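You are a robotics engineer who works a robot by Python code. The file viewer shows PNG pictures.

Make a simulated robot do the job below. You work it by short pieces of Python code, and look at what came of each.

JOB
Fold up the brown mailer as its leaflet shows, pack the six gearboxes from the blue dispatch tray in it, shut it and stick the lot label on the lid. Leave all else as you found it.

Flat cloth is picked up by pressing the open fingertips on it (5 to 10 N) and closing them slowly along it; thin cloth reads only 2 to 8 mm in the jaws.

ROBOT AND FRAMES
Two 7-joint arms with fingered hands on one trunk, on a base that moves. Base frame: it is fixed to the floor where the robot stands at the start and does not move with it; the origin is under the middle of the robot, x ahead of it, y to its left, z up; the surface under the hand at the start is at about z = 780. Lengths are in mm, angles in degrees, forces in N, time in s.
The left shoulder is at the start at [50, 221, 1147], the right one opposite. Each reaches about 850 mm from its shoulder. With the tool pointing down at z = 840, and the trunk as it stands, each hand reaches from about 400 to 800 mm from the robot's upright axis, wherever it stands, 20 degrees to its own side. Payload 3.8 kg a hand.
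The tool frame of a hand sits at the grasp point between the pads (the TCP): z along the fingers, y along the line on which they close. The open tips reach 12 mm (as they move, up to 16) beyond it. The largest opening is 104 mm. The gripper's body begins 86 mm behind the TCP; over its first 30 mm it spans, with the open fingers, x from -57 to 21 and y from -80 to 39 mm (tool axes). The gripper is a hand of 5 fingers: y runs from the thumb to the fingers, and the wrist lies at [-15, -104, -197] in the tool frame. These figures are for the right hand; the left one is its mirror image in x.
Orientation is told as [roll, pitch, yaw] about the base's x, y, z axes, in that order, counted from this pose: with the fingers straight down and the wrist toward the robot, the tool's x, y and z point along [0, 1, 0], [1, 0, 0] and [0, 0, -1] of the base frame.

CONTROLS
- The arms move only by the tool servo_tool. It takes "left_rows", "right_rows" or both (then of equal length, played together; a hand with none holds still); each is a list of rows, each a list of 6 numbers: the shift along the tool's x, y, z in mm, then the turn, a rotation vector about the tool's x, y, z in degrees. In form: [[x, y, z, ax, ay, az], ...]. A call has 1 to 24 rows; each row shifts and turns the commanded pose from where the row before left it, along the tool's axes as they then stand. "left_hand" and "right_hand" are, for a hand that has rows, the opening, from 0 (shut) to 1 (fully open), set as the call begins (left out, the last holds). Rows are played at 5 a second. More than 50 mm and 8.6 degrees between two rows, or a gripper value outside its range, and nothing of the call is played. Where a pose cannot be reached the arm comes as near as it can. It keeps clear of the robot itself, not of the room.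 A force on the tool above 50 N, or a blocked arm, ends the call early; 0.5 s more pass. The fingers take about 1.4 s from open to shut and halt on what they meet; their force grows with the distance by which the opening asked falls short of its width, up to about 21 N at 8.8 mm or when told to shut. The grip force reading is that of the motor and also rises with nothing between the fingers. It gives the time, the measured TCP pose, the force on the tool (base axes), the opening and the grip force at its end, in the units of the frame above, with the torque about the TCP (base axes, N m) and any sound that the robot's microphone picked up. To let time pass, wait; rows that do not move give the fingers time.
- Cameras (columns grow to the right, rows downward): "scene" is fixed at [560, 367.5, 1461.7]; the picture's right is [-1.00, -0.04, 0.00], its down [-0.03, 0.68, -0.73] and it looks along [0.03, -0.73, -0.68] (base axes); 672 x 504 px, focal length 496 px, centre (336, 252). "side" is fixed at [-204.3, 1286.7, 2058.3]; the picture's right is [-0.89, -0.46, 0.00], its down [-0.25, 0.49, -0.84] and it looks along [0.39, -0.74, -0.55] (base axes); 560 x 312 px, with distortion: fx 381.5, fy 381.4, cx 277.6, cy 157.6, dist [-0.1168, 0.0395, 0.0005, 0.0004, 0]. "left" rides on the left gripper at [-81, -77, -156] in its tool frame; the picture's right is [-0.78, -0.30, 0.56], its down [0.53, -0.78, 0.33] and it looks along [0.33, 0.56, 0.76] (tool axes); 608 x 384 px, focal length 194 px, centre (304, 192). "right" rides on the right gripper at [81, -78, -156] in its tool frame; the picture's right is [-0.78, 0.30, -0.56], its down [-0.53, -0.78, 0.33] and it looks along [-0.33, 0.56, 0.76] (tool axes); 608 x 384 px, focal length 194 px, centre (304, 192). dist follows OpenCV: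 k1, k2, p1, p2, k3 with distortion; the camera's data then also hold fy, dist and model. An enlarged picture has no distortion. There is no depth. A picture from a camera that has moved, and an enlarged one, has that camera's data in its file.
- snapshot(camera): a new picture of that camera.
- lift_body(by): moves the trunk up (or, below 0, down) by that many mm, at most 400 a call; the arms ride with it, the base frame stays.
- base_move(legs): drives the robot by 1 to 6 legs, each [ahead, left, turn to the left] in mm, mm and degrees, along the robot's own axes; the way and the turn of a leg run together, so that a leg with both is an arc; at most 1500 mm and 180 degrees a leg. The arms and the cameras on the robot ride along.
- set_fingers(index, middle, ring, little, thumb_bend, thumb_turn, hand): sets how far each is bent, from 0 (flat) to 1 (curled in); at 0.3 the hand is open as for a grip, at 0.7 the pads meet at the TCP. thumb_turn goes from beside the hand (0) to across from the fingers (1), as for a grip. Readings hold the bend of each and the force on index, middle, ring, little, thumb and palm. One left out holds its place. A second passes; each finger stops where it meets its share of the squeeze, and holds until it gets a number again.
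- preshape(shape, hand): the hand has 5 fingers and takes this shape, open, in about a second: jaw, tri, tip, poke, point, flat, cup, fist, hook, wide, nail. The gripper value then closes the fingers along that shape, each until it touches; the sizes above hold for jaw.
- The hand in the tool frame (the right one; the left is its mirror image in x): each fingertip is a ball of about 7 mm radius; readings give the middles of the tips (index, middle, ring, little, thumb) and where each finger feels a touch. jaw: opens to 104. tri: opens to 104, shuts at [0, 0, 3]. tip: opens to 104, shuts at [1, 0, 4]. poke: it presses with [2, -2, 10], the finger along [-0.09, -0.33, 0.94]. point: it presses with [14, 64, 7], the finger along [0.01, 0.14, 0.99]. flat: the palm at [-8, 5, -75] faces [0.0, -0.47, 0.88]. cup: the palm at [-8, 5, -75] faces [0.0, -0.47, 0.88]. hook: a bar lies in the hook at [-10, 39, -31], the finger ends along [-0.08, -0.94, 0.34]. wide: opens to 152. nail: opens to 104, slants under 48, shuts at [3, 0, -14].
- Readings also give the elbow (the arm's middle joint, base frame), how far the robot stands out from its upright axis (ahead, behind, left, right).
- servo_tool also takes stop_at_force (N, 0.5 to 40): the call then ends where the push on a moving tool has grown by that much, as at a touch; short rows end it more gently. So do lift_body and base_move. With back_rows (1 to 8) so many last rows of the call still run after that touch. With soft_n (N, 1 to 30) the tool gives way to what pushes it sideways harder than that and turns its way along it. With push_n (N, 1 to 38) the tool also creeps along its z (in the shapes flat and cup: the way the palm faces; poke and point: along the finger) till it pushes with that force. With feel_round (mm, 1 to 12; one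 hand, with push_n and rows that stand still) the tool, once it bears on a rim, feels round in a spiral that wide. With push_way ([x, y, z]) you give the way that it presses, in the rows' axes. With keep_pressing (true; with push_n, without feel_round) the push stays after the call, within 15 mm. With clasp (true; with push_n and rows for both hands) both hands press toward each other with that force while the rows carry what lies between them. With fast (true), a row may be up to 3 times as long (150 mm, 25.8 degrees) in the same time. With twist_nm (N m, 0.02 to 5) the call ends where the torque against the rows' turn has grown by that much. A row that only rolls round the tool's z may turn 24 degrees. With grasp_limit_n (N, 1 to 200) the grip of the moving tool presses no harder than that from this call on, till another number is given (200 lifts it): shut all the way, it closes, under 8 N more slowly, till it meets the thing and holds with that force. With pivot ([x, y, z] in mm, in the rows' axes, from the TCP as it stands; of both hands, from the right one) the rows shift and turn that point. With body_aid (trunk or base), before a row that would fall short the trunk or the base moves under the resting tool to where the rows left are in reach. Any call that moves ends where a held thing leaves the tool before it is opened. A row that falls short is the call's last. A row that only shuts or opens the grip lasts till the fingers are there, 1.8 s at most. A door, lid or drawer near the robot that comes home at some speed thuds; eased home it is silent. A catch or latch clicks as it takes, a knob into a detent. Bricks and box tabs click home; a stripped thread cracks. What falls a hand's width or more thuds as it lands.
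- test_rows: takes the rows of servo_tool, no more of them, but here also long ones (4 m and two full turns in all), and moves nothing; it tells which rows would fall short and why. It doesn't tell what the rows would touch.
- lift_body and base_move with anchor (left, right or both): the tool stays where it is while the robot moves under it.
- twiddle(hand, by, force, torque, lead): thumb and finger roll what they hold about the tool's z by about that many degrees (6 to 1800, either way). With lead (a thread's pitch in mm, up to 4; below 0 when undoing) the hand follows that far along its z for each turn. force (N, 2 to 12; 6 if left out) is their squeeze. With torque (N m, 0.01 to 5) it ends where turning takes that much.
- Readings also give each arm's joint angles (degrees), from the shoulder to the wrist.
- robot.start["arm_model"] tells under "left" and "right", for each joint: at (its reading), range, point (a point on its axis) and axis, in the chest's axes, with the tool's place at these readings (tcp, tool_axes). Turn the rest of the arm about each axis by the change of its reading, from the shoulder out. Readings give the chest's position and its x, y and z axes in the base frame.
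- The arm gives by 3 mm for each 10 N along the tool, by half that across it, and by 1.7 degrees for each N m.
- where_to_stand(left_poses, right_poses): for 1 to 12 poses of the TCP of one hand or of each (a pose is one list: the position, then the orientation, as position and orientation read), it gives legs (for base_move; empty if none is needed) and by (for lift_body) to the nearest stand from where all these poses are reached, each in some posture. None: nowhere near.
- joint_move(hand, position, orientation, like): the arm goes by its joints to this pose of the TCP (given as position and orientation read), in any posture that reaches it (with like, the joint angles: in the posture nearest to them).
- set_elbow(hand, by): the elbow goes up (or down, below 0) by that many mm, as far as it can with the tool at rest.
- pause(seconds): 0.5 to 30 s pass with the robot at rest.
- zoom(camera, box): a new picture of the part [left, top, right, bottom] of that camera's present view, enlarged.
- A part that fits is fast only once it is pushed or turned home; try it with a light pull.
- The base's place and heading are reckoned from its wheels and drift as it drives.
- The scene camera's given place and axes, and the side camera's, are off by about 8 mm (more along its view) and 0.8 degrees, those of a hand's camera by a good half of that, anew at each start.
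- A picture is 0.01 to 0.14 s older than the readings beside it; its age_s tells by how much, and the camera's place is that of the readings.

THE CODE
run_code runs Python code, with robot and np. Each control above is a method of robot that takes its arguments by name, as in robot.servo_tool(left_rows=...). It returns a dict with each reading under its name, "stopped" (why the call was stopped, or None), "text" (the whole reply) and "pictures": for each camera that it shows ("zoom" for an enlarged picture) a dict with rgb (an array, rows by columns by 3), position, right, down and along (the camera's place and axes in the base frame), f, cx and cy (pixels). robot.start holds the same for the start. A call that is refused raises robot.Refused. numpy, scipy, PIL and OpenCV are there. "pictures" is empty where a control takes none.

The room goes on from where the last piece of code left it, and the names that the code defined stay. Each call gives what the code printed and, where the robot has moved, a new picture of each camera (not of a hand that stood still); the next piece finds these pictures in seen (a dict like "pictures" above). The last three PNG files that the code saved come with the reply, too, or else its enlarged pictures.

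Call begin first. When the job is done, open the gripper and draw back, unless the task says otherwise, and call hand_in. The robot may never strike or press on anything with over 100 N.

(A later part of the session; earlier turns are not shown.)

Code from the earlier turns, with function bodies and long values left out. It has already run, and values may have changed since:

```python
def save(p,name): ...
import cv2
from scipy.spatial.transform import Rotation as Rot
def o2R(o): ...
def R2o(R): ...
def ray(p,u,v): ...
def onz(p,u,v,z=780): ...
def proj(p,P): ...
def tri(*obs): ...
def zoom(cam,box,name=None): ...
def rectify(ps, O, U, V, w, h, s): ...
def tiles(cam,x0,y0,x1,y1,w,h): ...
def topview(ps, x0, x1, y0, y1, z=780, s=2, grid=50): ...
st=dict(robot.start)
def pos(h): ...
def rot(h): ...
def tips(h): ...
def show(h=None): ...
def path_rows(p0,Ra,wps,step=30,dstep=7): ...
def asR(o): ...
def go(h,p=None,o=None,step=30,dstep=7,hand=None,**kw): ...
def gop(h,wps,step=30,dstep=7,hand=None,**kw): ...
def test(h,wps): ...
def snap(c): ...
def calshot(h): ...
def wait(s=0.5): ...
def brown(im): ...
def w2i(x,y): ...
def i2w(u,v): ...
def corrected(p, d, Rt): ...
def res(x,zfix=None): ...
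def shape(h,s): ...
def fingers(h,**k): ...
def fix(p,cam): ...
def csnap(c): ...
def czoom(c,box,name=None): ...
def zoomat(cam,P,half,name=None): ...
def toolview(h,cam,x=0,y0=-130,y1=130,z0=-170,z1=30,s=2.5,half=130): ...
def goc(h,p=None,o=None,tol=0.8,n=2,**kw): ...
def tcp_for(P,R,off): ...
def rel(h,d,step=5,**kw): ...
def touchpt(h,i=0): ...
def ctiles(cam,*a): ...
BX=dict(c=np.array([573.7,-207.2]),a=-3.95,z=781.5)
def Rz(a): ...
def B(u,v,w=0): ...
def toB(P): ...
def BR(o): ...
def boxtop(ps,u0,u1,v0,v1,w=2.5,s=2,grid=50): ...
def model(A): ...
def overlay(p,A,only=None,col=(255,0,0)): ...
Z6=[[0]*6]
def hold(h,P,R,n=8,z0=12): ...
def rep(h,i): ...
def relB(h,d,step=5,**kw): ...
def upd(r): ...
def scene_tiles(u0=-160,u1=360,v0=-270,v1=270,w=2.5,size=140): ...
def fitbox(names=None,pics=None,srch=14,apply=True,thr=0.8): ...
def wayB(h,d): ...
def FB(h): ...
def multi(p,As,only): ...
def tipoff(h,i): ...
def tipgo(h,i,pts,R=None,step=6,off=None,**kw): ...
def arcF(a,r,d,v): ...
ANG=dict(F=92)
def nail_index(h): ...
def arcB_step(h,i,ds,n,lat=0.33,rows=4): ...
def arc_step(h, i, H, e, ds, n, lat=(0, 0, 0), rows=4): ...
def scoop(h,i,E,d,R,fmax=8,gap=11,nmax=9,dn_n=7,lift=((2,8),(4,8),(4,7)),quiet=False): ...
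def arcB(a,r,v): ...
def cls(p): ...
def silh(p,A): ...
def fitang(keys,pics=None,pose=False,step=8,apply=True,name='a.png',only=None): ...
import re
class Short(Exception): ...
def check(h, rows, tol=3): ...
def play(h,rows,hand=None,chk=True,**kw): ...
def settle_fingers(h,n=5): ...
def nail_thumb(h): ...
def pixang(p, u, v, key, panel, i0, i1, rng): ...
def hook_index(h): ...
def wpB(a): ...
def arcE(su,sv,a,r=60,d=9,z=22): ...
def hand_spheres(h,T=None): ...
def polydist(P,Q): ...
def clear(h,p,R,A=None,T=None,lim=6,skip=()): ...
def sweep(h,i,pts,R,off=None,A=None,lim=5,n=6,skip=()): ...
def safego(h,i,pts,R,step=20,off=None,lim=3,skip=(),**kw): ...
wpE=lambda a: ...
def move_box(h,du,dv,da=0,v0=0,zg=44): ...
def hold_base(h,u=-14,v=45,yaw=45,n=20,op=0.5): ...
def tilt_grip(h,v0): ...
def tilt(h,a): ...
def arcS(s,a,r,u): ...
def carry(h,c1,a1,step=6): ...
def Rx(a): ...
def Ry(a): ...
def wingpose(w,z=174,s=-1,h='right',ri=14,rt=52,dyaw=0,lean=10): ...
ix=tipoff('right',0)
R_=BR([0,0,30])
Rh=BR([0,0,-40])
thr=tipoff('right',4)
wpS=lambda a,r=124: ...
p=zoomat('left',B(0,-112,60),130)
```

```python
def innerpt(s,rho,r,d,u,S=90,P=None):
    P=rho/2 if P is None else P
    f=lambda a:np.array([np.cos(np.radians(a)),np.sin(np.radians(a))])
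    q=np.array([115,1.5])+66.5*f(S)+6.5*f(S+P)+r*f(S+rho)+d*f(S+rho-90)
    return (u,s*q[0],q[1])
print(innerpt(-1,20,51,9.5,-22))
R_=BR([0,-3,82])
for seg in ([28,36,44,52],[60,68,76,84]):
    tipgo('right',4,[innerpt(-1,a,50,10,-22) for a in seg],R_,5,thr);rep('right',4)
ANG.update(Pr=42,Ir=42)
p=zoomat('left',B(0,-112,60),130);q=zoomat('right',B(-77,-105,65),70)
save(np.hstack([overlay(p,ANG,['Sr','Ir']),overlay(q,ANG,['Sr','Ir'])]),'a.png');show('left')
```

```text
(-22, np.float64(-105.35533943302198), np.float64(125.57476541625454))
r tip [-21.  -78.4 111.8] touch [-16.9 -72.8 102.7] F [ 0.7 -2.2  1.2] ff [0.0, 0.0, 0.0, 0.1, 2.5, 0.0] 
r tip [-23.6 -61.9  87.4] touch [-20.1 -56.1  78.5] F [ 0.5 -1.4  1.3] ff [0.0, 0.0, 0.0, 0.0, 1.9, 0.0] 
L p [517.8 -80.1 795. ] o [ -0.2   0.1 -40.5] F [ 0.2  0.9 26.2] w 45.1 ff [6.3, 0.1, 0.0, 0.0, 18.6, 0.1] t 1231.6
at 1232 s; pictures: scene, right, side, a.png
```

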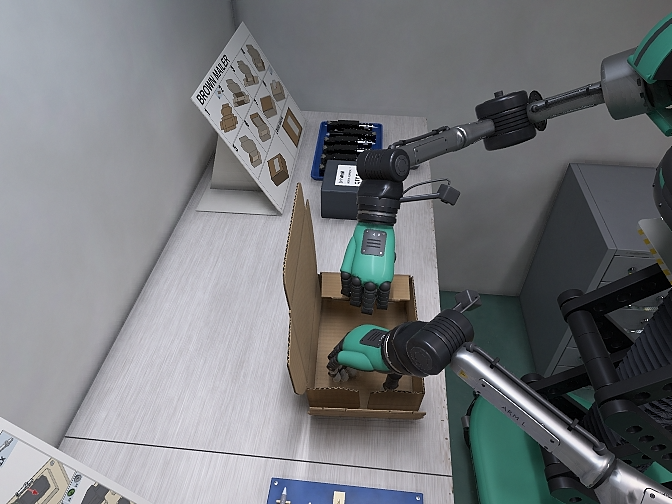

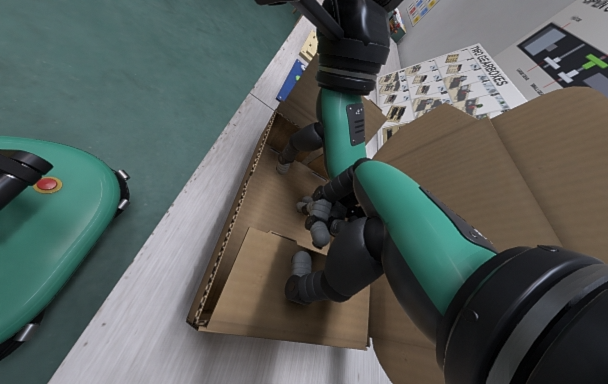

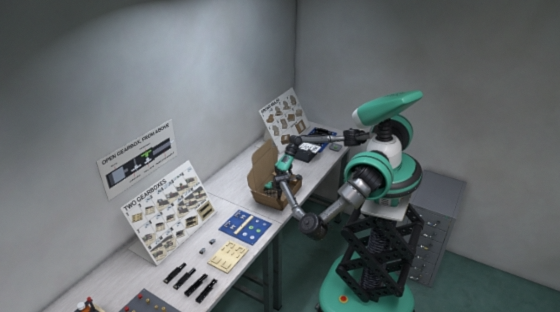

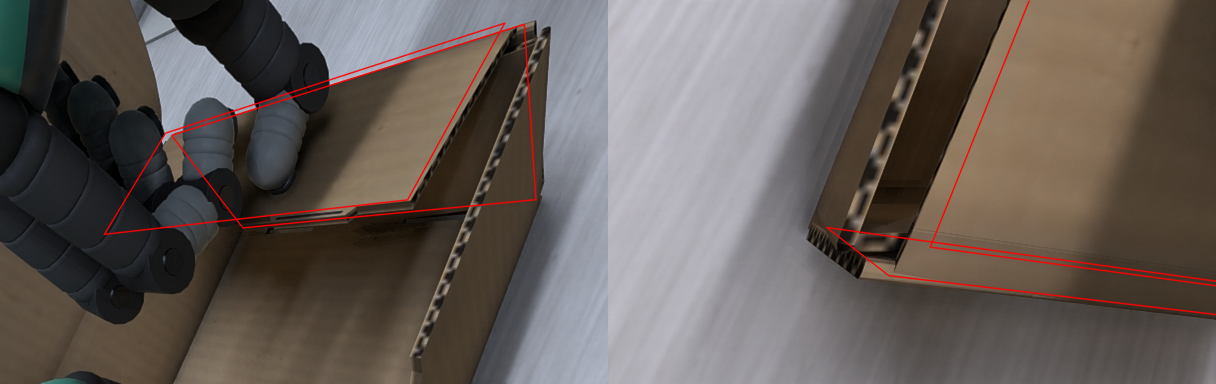

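```python
BX['c']=B(-2,0)[:2]
tipgo('right',4,[innerpt(-1,a,50,10,-20) for a in (92,100)],R_,5,thr);rep('right',4)
wait(20);rep('right',4)
tipgo('right',4,[innerpt(-1,a,50,10,-20) for a in (85,70,55,40)]+[(-20,-110,140),(-25,-150,170)],R_,8,thr)
go('right',B(-25,-190,190),BR([0,0,80]))
shape('right','jaw');settle_fingers('right');print(st['right_fingertips'])
ANG.update(Sr=65,Pr=28,Ir=28)
fitang(['Sr','Ir'],[zoomat('scene',B(0,-50,80),200),csnap('right'),csnap('left')],pose=True,step=4);
```

```text
r tip [-21.6 -59.3  74.8] touch [-17.7 -61.2  65.4] F [ 0.3 -0.9  1.7] ff [0.0, 0.0, 0.0, 0.1, 2.0, 0.0] 
r tip [-21.5 -59.2  74.7] touch [-18.5 -61.4  65.8] F [ 0.  -0.5  1.3] ff [0.0, 0.0, 0.0, 0.1, 1.4, 0.0] 
[[6.2, 57.6, 2.9], [-11.4, 59.0, 4.0], [-28.5, 60.3, -0.3], [-43.1, 57.1, -19.1], [1.2, -59.6, 1.7]]
fitang {'Sr': 74.8, 'Ir': 35.4} [ 530.5 -136.5] -0.25 cost 4310
at 1261 s; pictures: scene, right, side, a.png
```

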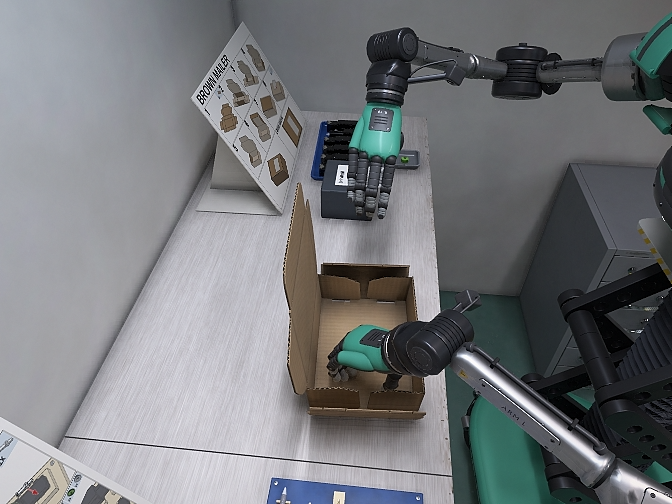

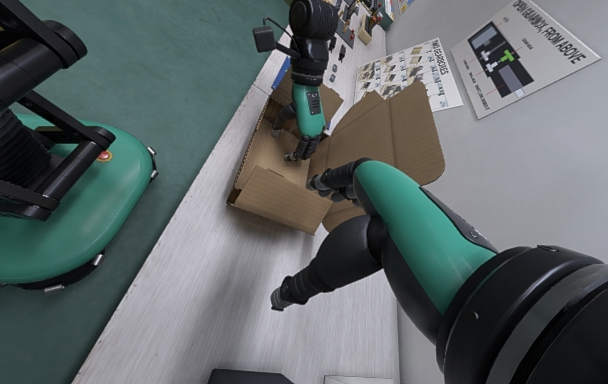

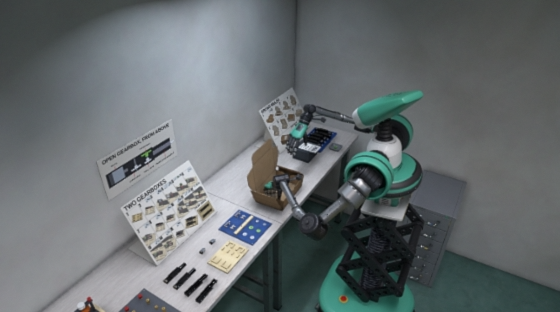

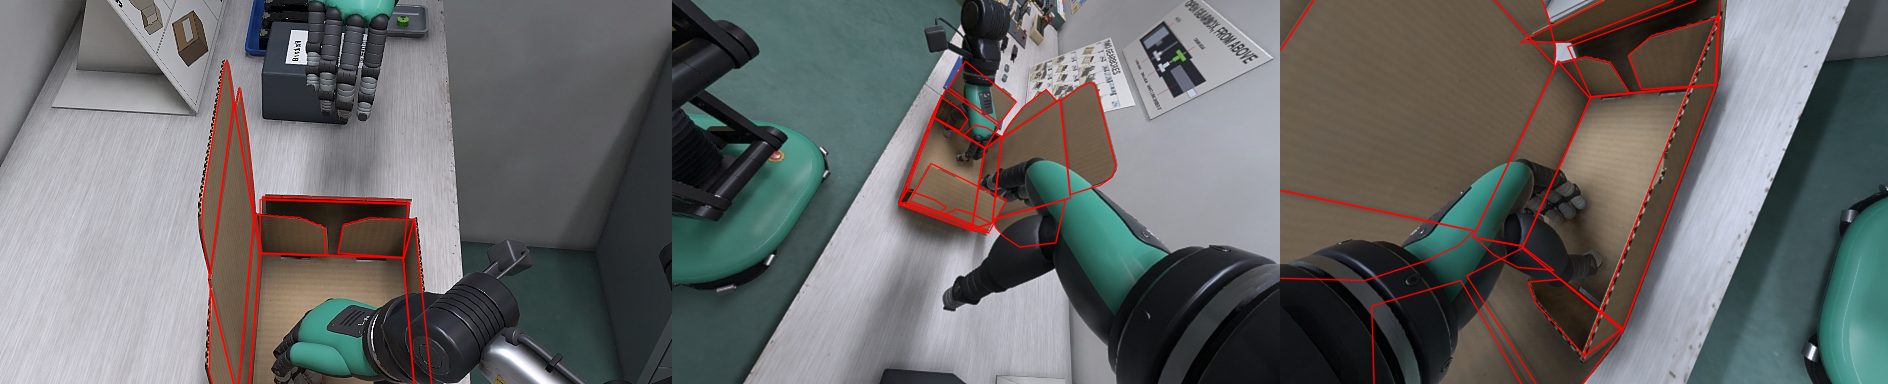

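```python
def jawpose(h,s,rho,r=42,u=-14,wt=124.8,d=8.8):
    F=np.array(innerpt(s,rho,r,d,u));zt=min(50,F[2]+1);T=np.array([u,s*wt,zt]);D=F-T;L=np.linalg.norm(D)
    pitch=-np.degrees(np.arcsin(D[2]/L));R_=BR([0,pitch,-90*s])
    return B(*(F+T)/2)-R_@[0,0,3.3],R_,(L-14.6)/104
for rho in (70,90,110,130,150,165,180):
    p_,R_,op=jawpose('right',-1,rho);T=np.array(st['right_fingertips']);T[:4,1]=op*52+7;T[4,1]=-op*52-7.6
    print(rho,toB(p_),round(R2o(R_)[1]),round(op,2),clear('right',p_,R_,dict(ANG,Sr=90,Pr=rho/2,Ir=rho/2),T=T))
p_,R_,op=jawpose('right',-1,70,wt=140)
print(op,clear('right',p_+[0,0,15],R_),test('right',[(p_,R_)]+[jawpose('right',-1,a)[:2] for a in(100,140,180)])[:80])
```

```text
70 [ -14.  -102.    75.4] -43 0.51 thumb_tip/EFr:6 thumb_tip/Sr:2 index_tip/Ir:1 middle_tip/Ir:-0 ring_tip/Ir:4
90 [-14.  -98.2  68.6] -29 0.48 thumb_tip/EFr:6 thumb_tip/Sr:2 index_tip/Ir:0 middle_tip/Ir:-0 ring_tip/Ir:3
110 [-14.  -96.9  61. ] -15 0.43 thumb_tip/EFr:5 thumb_tip/Sr:1 index_tip/Ir:0 middle_tip/Ir:-0 ring_tip/Ir:3
130 [-14.  -98.1  53.5] -1 0.37 thumb_tip/EFr:5 thumb_tip/Sr:1 index_tip/Ir:0 middle_tip/Ir:-0 ring_tip/Ir:3
150 [ -14.  -102.4   41.5] 1 0.29 thumb_tip/EFr:5 thumb_tip/Sr:1 index_tip/Ir:0 middle_tip/Ir:-0 ring_tip/Ir:2
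165 [ -14.  -106.9   34.4] 2 0.2 thumb_tip/EFr:5 thumb_tip/Sr:1 index_tip/Ir:0 middle_tip/Ir:-0 ring_tip/Ir:1
180 [ -14.  -112.1   29.8] 2 0.1 index_tip/EFr:3 middle_tip/EFr:4 thumb_tip/EFr:5 middle_tip/EBr:4 ring/EBr:3 ring_tip/EBr:-1 little/EBr:6 little_tip/EBr:1 thumb_tip/Sr:1 index/Ir:5 index_tip/Ir:0 middle/Ir:5 middle_tip/Ir:-0 ring/Ir:4 ring_tip/Ir:0 little/Ir:6 little_tip/Ir:1
0.6265200889078043  every row is in reach
right fingertips at the last pose, as now bent (base frame
at 1261 s; pictures: scene, side
```

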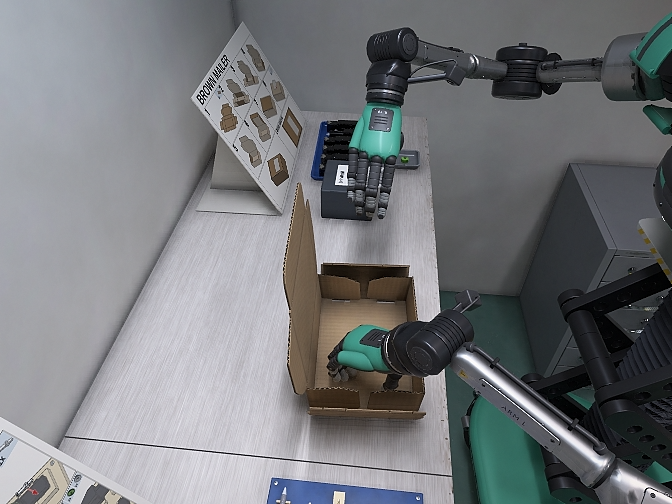

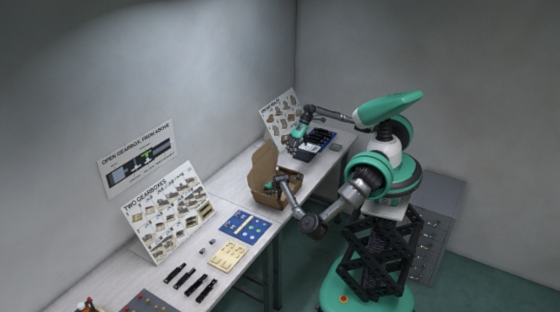

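```python
def roll_in(h,s,S0,rho0,u=-14):
    play(h,Z6*2,hand=0.62);m=tipoff(h,1)*[0,1,1];R_=BR([0,-20,-90*s])
    a=np.array(innerpt(s,rho0,42,22,u,S=S0))
    safego(h,1,[tuple(a+[0,s*15,50]),tuple(a)],R_,15,m)
    tipgo(h,1,[innerpt(s,rho0+3,42,8.8,u,S=S0+3),innerpt(s,72,42,8.8,u,S=88),innerpt(s,85,42,8.8,u),innerpt(s,100,42,8.8,u)],R_,5,m);rep(h,1)
def roll_steps(h,s,rhos,**k):
    for rho in rhos:
        p_,R_,op=jawpose(h,s,rho,**k)
        r=gop(h,[(p_,R_,3)],hand=float(op))
        t=toB(tips(h));print(rho,'op %.2f w %.1f'%(op,st[h+'_width']),'mid',t[1],'th',t[4],st[h+'_finger forces'],FB(h),[l for l in r['text'].split('\n') if 'sound' in l or 'click' in l or 'heard' in l])
        if r['stopped']: break
roll_in('right',-1,75,63)
roll_steps('right',-1,[104],wt=130);roll_steps('right',-1,[112,122,132,141,150])
ANG.update(Sr=90,Pr=75,Ir=75)
p=zoomat('left',B(0,-100,40),110);q=zoomat('right',B(-77,-105,50),80)
save(np.hstack([overlay(p,ANG,['Sr','Ir']),q['rgb']]),'a.png');show('left')
```

```text
r tip [ -2.9 -67.8  74. ] touch [ -4.5 -64.7  67.6] F [ 1.  -1.2  1.9] ff [0.0, 1.4, 0.0, 0.1, 0.0, 0.0] 
104 op 0.50 w 46.0 mid [ -3.5 -67.6  70.9] th [ -13.7 -124.5   52.7] [1.3, 0.1, 0.1, 0.0, 1.0, 0.0] [ 0.4 -0.4  0.4] []
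112 op 0.43 w 44.8 mid [ -3.4 -66.8  62.1] th [ -14.5 -126.1   48.2] [0.1, 2.1, 0.1, 0.0, 0.1, 0.0] [ 0.2 -0.2  2.7] []
122 op 0.40 w 38.0 mid [ -2.6 -69.3  55.8] th [ -14.1 -124.2   51.8] [0.4, 1.3, 0.1, 0.0, 0.7, 0.0] [-0.9  0.4  0.8] []
132 op 0.37 w 39.0 mid [ -1.8 -70.8  48.7] th [ -13.4 -125.8   51.3] [0.3, 1.7, 0.9, 0.0, 0.1, 0.0] [0.3 1.1 2.2] []
141 op 0.33 w 33.6 mid [ -4.7 -75.8  42.4] th [ -14.4 -122.6   44.3] [2.1, 0.7, 0.9, 0.1, 2.8, 0.0] [ 0.5 -0.1  3.7] []
150 op 0.29 w 28.6 mid [ -3.2 -82.1  38. ] th [ -14.  -124.4   40.1] [1.9, 0.6, 0.5, 0.1, 1.8, 0.0] [-0.5 -0.7  3.3] []
L p [517.6 -79.9 795. ] o [ -0.2   0.1 -40.5] F [-0.5  1.1 25.4] w 44.8 ff [6.6, 0.1, 0.0, 0.0, 18.6, 0.0] t 1275.3
at 1275 s; pictures: scene, right, side, a.png
```

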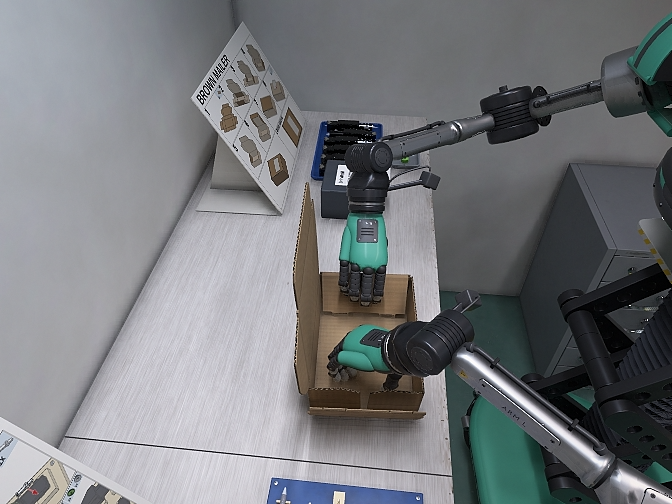

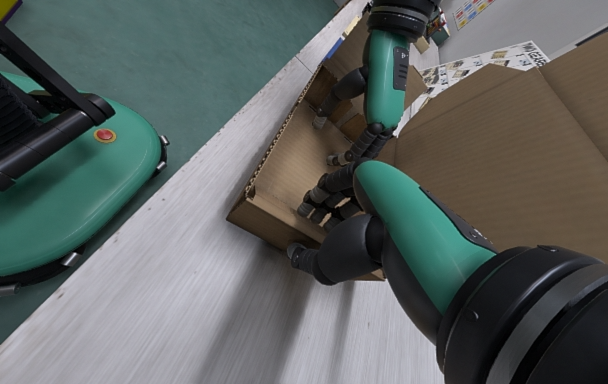

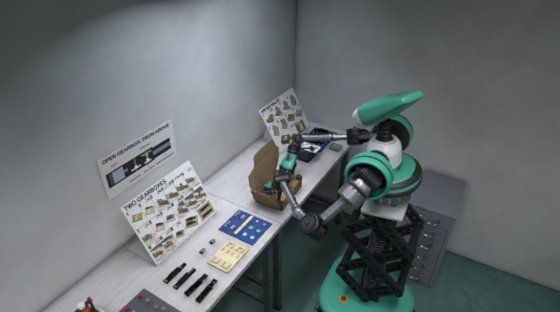

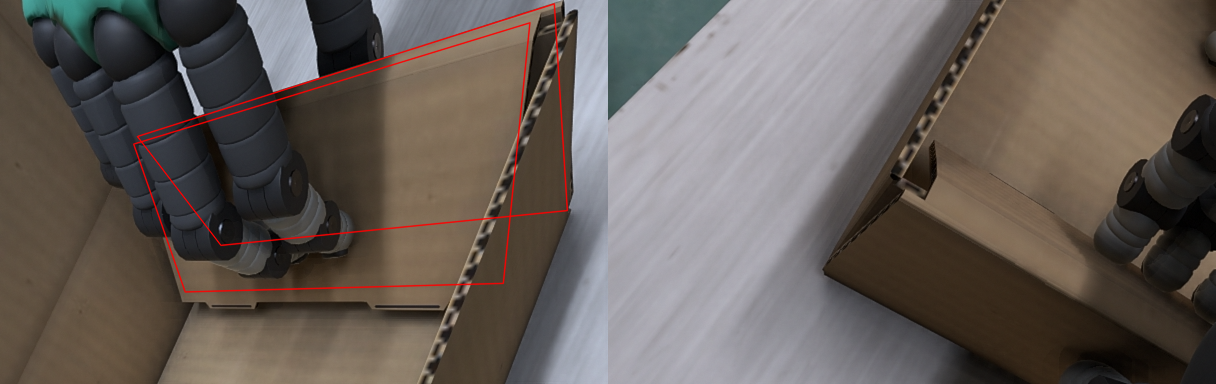

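```python
roll_steps('right',-1,[158,165,172,179])
r=play('right',Z6*3,hand=0.04);print(r['text'][-900:]);print(st['right_width'],st['right_finger forces'],FB('right'),toB(tips('right')))
ANG.update(Sr=90,Pr=90,Ir=90)
p=zoomat('left',B(0,-100,30),90)
save(p,'a.png');show('left')
```

```text
158 op 0.25 w 27.1 mid [ -3.9 -85.5  33.2] th [ -13.9 -121.7   35.4] [2.9, 0.2, 0.1, 0.0, 5.5, 0.0] [ 0.2 -3.5  7.2] []
165 op 0.20 w 22.9 mid [ -3.6 -88.1  31.5] th [ -14.5 -122.3   33.9] [3.9, 1.2, 0.1, 0.0, 6.4, 0.0] [ 0.6 -2.3  8.1] []
  gop right err 4.7 None
172 op 0.16 w 22.4 mid [ -2.7 -88.8  31.7] th [ -12.7 -121.3   34.3] [10.2, 4.6, 2.5, 0.1, 14.3, 0.1] [ 1.5  1.8 10.3] []
  gop right err 6.4 None
179 op 0.11 w 21.9 mid [ -2.2 -89.   32. ] th [ -13.  -121.8   33.3] [17.3, 7.4, 3.4, 0.1, 17.2, 0.0] [ 2.1  6.8 20.2] []

right_force: [1.5, 6.9, 20.5]
right_mean force: [1.32, 6.68, 21.0]
right_torque: [0.32, -0.04, 0.11]
right_width: 21.9
right_gripper_force: 20.7
right_shape: jaw
right_bend: [0.62, 0.62, 0.63, 0.64, 0.63, 1.0]
right_finger forces: [17.3, 7.3, 3.5, 0.1, 17.1, 0.0]
right_fingertips: [[5.3, 18.7, 3.0], [-11.2, 18.6, 2.3], [-26.9, 16.8, 0.3], [-43.2, 16.9, -11.9], [-0.3, -14.2, 1.9]]
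right_touch: [[5.1, 14.3, 5.6], [-12.2, 14.7, 6.9], [-26.6, 12.8, 2.4], -, [0.0, -9.1, 1.7]]
right_joint angles: [57.7, 29.9, -55.6, 80.6, 83.0, -72.5, -54.7]
right_elbow: [258.5, -530.2, 1004.6]
right joints allow a turn about the tool's z of: [160.0, -80.0]
trunk travel left (down, up): [-237.0, 219.0]
robot x, y, heading: [-1.6, -182.4, 0.0]
stands out: [589.0, 326.0, 472.0, 425.0]
chest position: [2.6, -183.1, 1165.8]
chest axes: [[0.9924, -0.0025, -0.1229], [0.0024, 1.0, -0.0007], [0.1229, 0.0004, 0.9924]]
21.9 [17.3, 7.3, 3.5, 0.1, 17.1, 0.0] [ 1.3  6.7 21. ] [[ -18.7  -89.2   31.2]
 [  -2.2  -89.2   32. ]
 [  13.5  -90.9   34.2]
 [  29.7  -90.4   46.6]
 [ -13.  -122.    33.3]]
L p [519.  -79.8 795.2] o [ -0.2  -0.1 -40.6] F [ 0.3  0.6 24.3] w 44.8 ff [6.3, 0.0, 0.0, 0.0, 17.9, 0.1] t 1280.1
at 1280 s; pictures: scene, right, side, a.png
```

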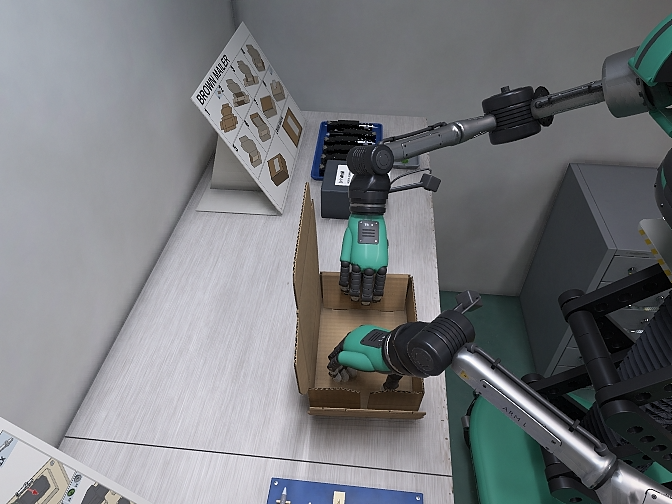

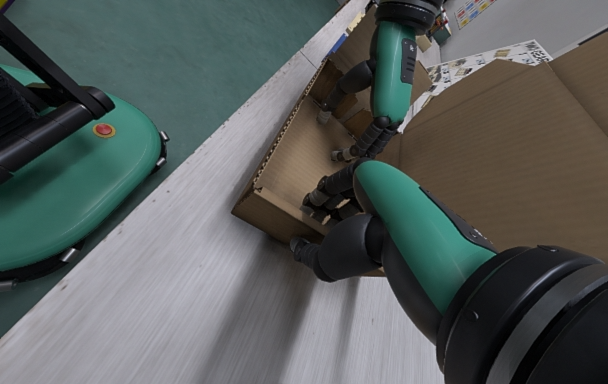

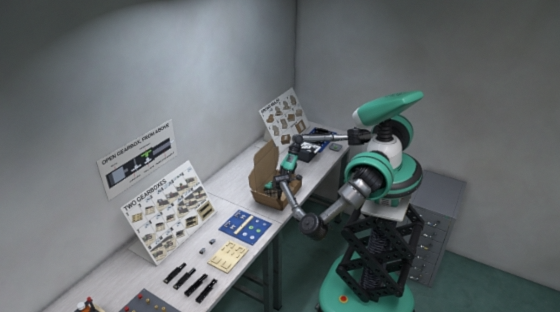

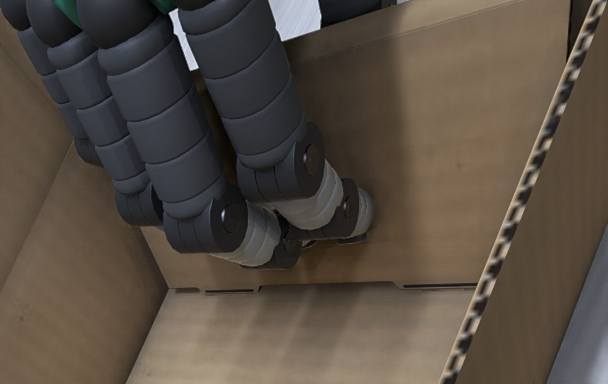

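```python
def sounds(r): return [l for l in r['text'].split('\n') if re.search('sound|click|heard|microph|thud|crack',l)]
for k in range(6):
    r=relB('right',[0,-0.7,1.6],2);r2=play('right',Z6*2)
    t=toB(tips('right'));print('w %.1f'%st['right_width'],t[1],t[4],st['right_finger forces'],FB('right'),sounds(r),sounds(r2))
    if FB('right')[2]<-4 or st['right_width']<13: break
p=zoomat('left',B(0,-100,30),90);q=zoomat('right',B(-77,-105,60),50)
save(np.hstack([p['rgb'],q['rgb']]),'a.png')
```

```text
w 21.3 [ -2.9 -90.8  32.2] [ -13.6 -123.1   32.4] [17.2, 6.8, 3.7, 0.0, 16.2, 0.1] [ 3.7  7.6 17.9] [] []
w 21.6 [ -2.9 -90.9  32.3] [ -13.5 -123.2   32.5] [16.9, 6.9, 3.6, 0.1, 15.8, 0.0] [ 3.6  8.3 15.9] [] []
w 21.3 [ -3.5 -92.1  33.7] [ -14.1 -123.3   34.7] [16.9, 6.7, 3.9, 0.1, 15.0, 0.0] [ 3.6  9.1 12.8] [] []
w 21.1 [ -3.9 -91.   32.5] [ -14.8 -123.3   36.1] [16.6, 6.7, 4.0, 0.0, 14.6, 0.0] [ 2.2  9.9 10.6] [] []
w 20.8 [ -2.7 -90.5  32. ] [ -13.6 -122.8   35.6] [15.5, 6.9, 3.4, 0.1, 13.3, 0.1] [ 2.2 10.3  7.2] [] []
w 20.5 [ -3.6 -92.3  32.8] [ -14.9 -125.    36.6] [15.0, 6.8, 3.0, 0.0, 12.8, 0.0] [ 0.9 10.8  5.5] [] []
at 1286 s; pictures: scene, right, side, a.png
```

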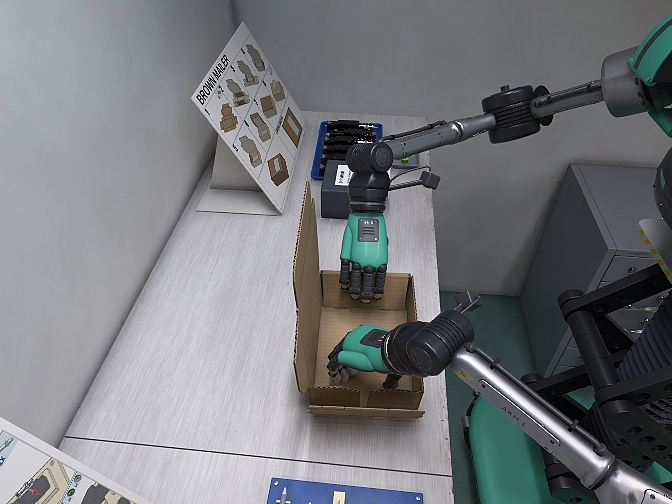

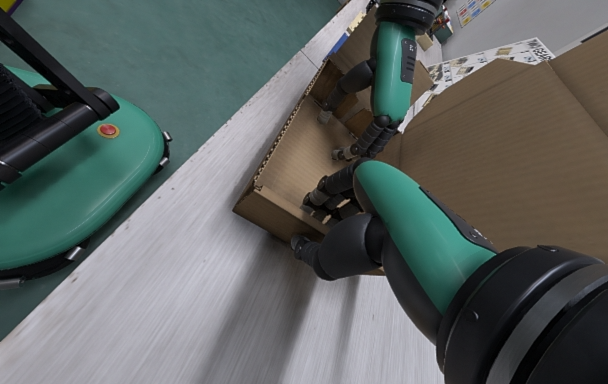

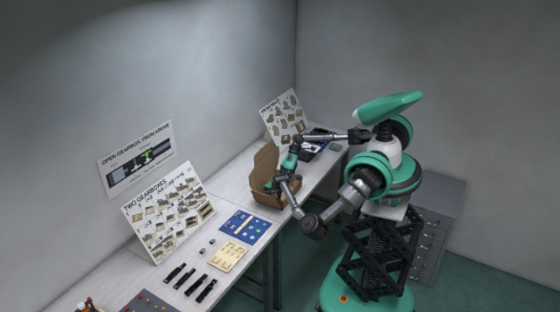

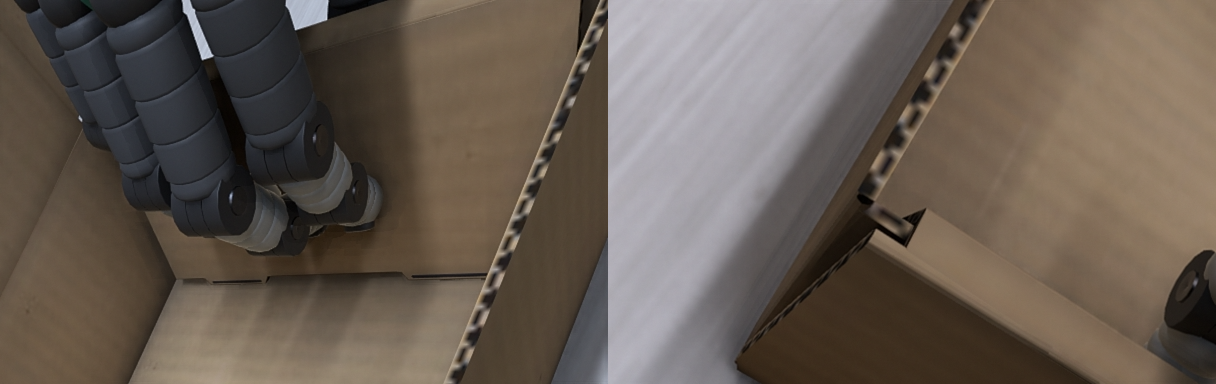

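```python
def turn_about(h,P,axB,deg,d=(0,0,0),n=2,**kw):
    ax=Rz(BX['a'])@np.array(axB,float);Q=Rot.from_rotvec(np.radians(deg)*ax).as_matrix()
    return gop(h,[(P+Q@(pos(h)-P)+Rz(BX['a'])@np.array(d,float),Q@rot(h),n)],**kw)
for k in range(6):
    t=tips('right');P=(t[1]+t[0]+2*t[4])/4
    r=turn_about('right',P,(1,0,0),4,(0,0,1.0 if FB('right')[2]>0 else 0));r2=play('right',Z6*2)
    t=toB(tips('right'));print('w %.1f'%st['right_width'],t[1],t[4],st['right_finger forces'],FB('right'),sounds(r),sounds(r2))
    if st['right_width']<12: break
p=zoomat('left',B(0,-100,30),90);q=zoomat('right',B(-77,-105,60),50)
save(np.hstack([p['rgb'],q['rgb']]),'a.png')
```

```text
w 20.2 [ -3.5 -92.6  33.7] [ -14.1 -123.1   34.6] [12.8, 6.1, 3.5, 0.0, 13.4, 0.0] [2.3 8.1 5.5] [] []
w 20.1 [ -3.8 -93.   33.8] [ -14.5 -122.8   33.6] [11.9, 5.5, 4.2, 0.2, 13.6, 0.0] [2.3 8.9 3.2] [] []
w 18.2 [ -4.6 -95.9  34.7] [ -14.4 -122.9   33.6] [10.7, 6.4, 3.5, 1.2, 15.0, 0.0] [0.9 8.3 0.8] [] []
w 17.2 [ -4.1 -98.3  35.6] [ -15.5 -123.6   32.5] [9.8, 5.5, 3.0, 1.8, 15.0, 0.0] [1.6 6.5 0. ] [] []
w 16.8 [  -4.8 -100.2   36. ] [ -15.9 -124.8   30.6] [9.1, 5.0, 2.9, 3.4, 16.5, 0.2] [0.5 5.1 0.6] [] []
w 16.2 [  -6.3 -103.2   36.8] [ -16.7 -124.5   31. ] [8.8, 4.7, 3.5, 5.1, 16.0, 0.1] [1.4 6.4 0.2] [] []
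at 1294 s; pictures: scene, right, side, a.png
```

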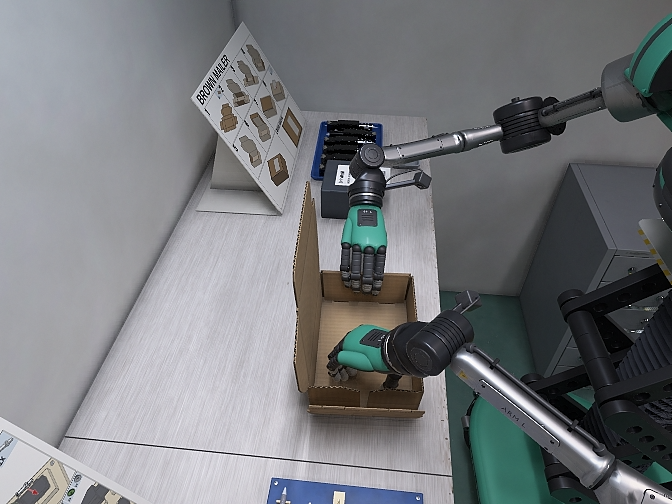

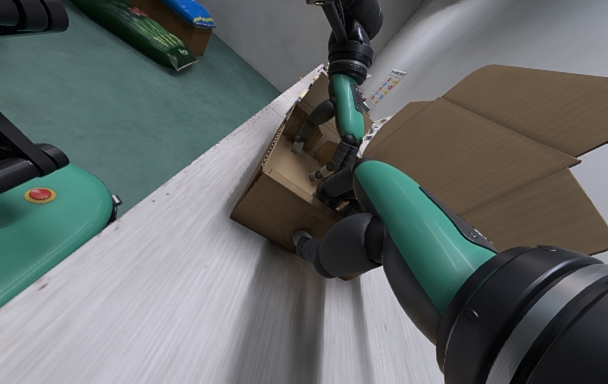

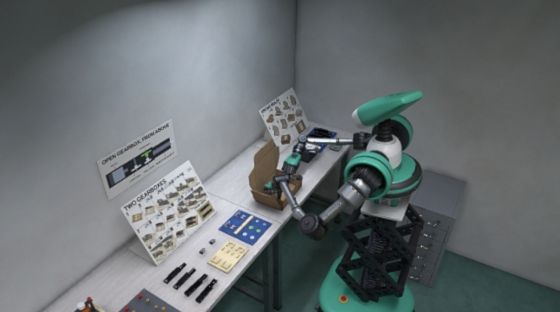

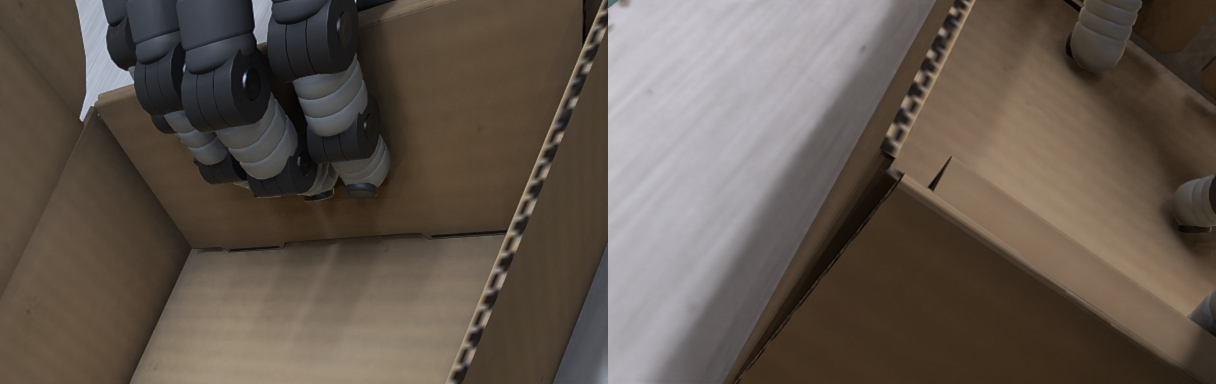

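```python
print(toB(tips('right')));show('left')
p=zoomat('left',B(-35,-106,3),28);q=zoomat('left',B(40,-106,3),28);s_=zoomat('scene',B(0,-106,10),56)
def mark(p,pts,col=(255,0,0)):
    im=p['rgb'].copy()
    for P in pts: cv2.polylines(im,[np.round((proj(p,np.array([B(*x) for x in P]))-0.5)*16).astype(np.int32)],True,col,1,cv2.LINE_AA,4)
    return im
slots=lambda s:[[(u-16,s*106.7,3),(u+16,s*106.7,3),(u+16,s*111.3,3),(u-16,s*111.3,3)] for u in(-40.6,40.6)]
save(np.hstack([mark(q,slots(-1)),mark(p,slots(-1))]),'a.png');save(mark(s_,slots(-1)),'b.png')
```

```text
[[ -21.6 -102.7   35.8]
 [  -6.3 -103.2   36.8]
 [  11.6 -103.2   40. ]
 [  26.6 -105.7   50.8]
 [ -16.7 -124.5   31. ]]
L p [517.8 -80.5 794.5] o [ -0.4  -0.1 -40.7] F [-2.1 -0.1 24.2] w 44.8 ff [7.9, 0.5, 0.0, 0.1, 17.1, 0.0] t 1293.7
at 1294 s; pictures: a.png, b.png
```

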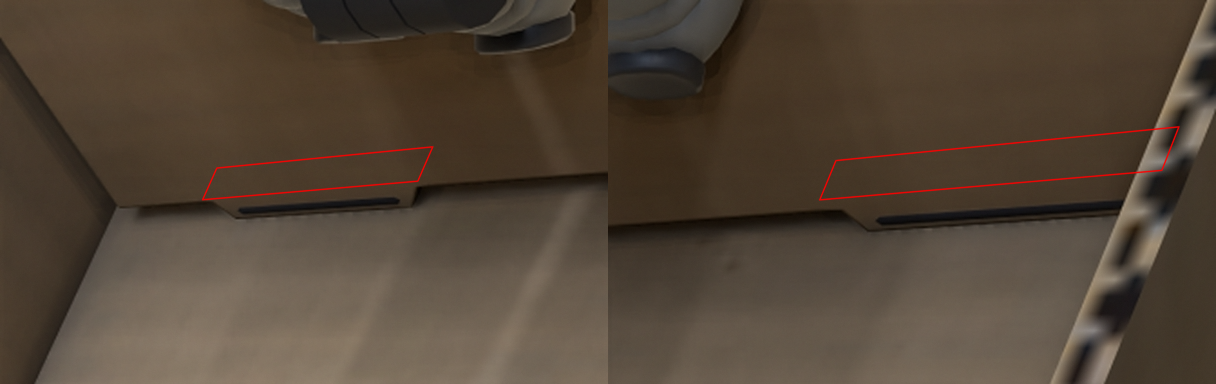

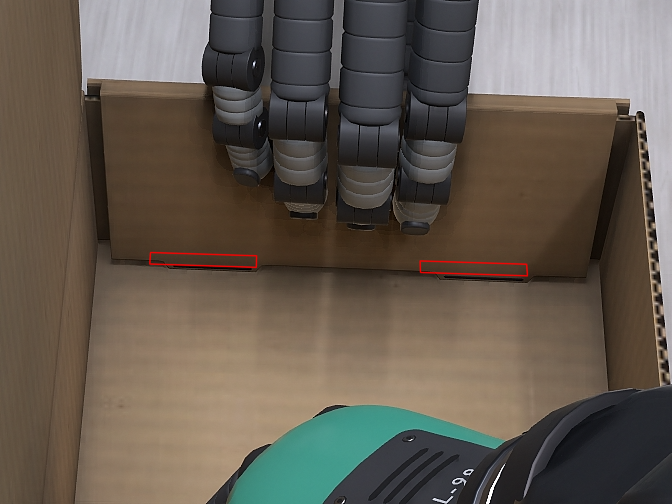

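```python
def touches(h): return [None if touchpt(h,i) is None else toB(touchpt(h,i)).round(1).tolist() for i in range(5)]
print(touches('right'))
r=play('right',Z6*4,hand=0.0);print(st['right_width'],st['right_finger forces'],FB('right'),sounds(r),touches('right'))
for k in range(3):
    r=relB('right',[0,-1.0,1.2],2);r2=play('right',Z6*2)
    print('w %.1f'%st['right_width'],st['right_finger forces'],FB('right'),sounds(r),sounds(r2),touches('right'))
p=zoomat('left',B(-35,-106,3),28);q=zoomat('left',B(40,-106,3),28);s_=zoomat('scene',B(0,-106,30),56)
save(np.hstack([mark(q,slots(-1)),mark(p,slots(-1))]),'a.png');save(mark(s_,slots(-1)),'b.png')
```

```text
[[-21.9, -107.4, 36.1], [-5.9, -107.9, 36.7], [11.7, -108.2, 37.8], [26.5, -109.4, 50.4], [-15.1, -119.6, 31.6]]
15.7 [8.1, 4.1, 2.5, 6.0, 15.1, 0.1] [ 1.3  6.5 -0.1] [] [[-21.7, -109.8, 35.6], [-6.6, -109.8, 37.9], [10.7, -109.7, 39.2], [25.9, -110.6, 50.5], [-16.3, -119.5, 30.9]]
w 14.0 [9.3, 4.7, 1.8, 4.7, 14.7, 0.0] [ 1.8  5.7 -0.1] [] [] [[-23.2, -108.9, 34.9], [-5.5, -110.2, 36.1], [10.7, -110.8, 38.1], [26.0, -110.3, 50.6], [-15.7, -119.6, 29.6]]
w 14.0 [9.6, 4.5, 2.7, 4.4, 14.8, 0.1] [0.8 6.5 0.1] [] [] [[-22.1, -110.4, 36.2], [-4.4, -110.8, 38.4], [11.2, -110.9, 40.3], [27.5, -111.1, 53.0], [-15.4, -120.3, 31.6]]
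w 14.0 [9.9, 4.7, 2.9, 4.5, 14.0, 0.1] [-0.4  8.   0.3] [] [] [[-21.9, -110.0, 36.6], [-4.6, -110.9, 38.9], [11.6, -112.0, 39.9], [28.2, -110.9, 52.8], [-16.1, -120.8, 31.9]]
at 1298 s; pictures: scene, side, a.png, b.png
```

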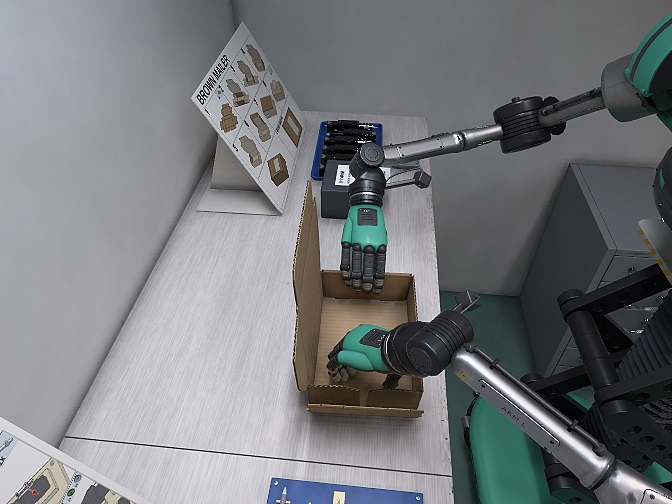

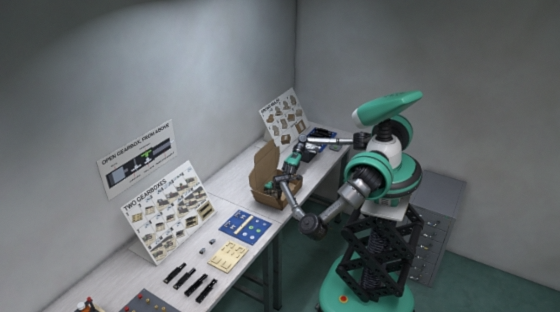

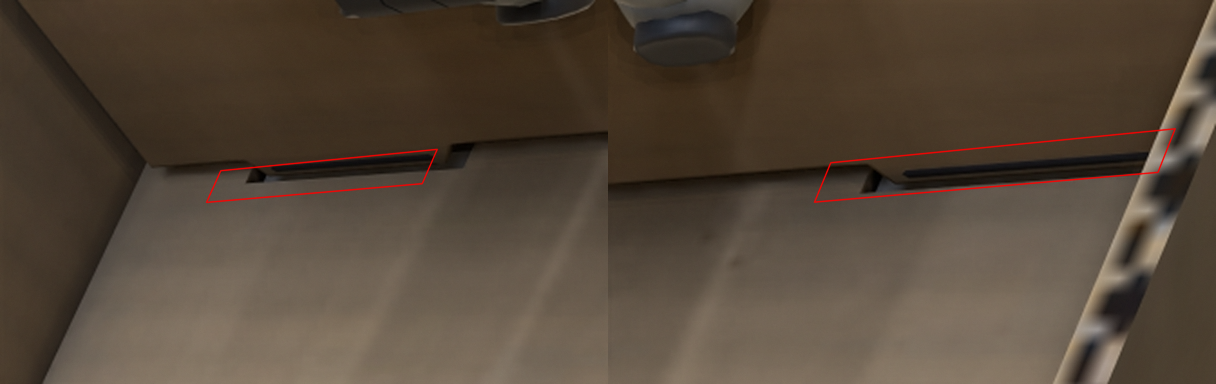

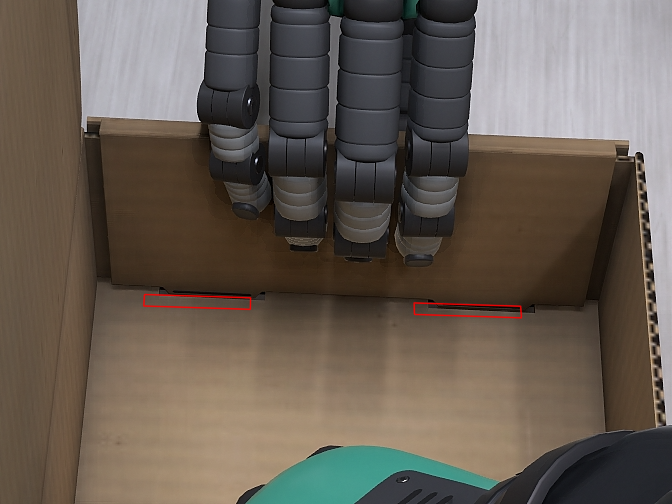

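```python
KNOWN=set(st.keys())|{'pictures','left_touch','right_touch','left_mean force','right_mean force'}
def sounds(r): return [l for l in r['text'].split('\n') if not re.match(r'(time_s|left|right|trunk|robot x|stands|chest)',l)]
print([k for k in st if not k.startswith(('left','right'))])
relB('right',[0,2,0],2)
for k in range(5):
    t=tips('right');P=(t[1]+t[0]+2*t[4])/4
    r=turn_about('right',P,(1,0,0),-4,(0,0,-1.2 if FB('right')[2]<6 else 0));r2=play('right',Z6*2)
    print('w %.1f'%st['right_width'],st['right_finger forces'],FB('right'),sounds(r),sounds(r2))
p=zoomat('left',B(-35,-108,3),28);q=zoomat('left',B(40,-108,3),28);s_=zoomat('scene',B(0,-106,30),56)
save(np.hstack([q['rgb'],p['rgb']]),'a.png');save(s_,'b.png')
```

```text
['stopped', 'text', 'time_s', 'trunk travel left (down, up)', 'robot x, y, heading', 'stands out', 'chest position', 'chest axes', 'pictures', 'arm_model', 'stopped in row 9 (left hand)', 'stopped in row 11 (left hand)', 'stopped in row 10 (left hand)', 'stopped in row 9 (right hand)', 'stopped in row 8 (right hand)', 'stopped in row 15 (left hand)', 'stopped in row 14 (right hand)', 'stopped in row 3 (left hand)', 'stopped in row 8 (left hand)', 'stopped in row 15 (right hand)', 'stopped in row 11 (right hand)', 'stopped in row 12 (left hand)', 'stopped in row 7 (right hand)', 'stopped in row 7 (left hand)']
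w 13.0 [9.6, 4.2, 2.1, 2.7, 13.0, 0.0] [-0.2  5.   0.4] [] []
w 9.5 [10.0, 5.0, 2.3, 1.9, 15.0, 0.0] [-2.   3.9 -0.4] [] []
w 8.6 [10.1, 5.3, 1.8, 0.9, 14.2, 0.1] [-3.4  3.6 -0.6] [] []
w 8.2 [10.5, 5.5, 1.7, 0.3, 15.2, 0.0] [-2.5  2.6  2.8] [] []
w 8.5 [12.3, 5.7, 0.9, 0.0, 16.0, 0.0] [-1.6  3.5  3.1] [] []
at 1305 s; pictures: scene, right, side, a.png, b.png
```

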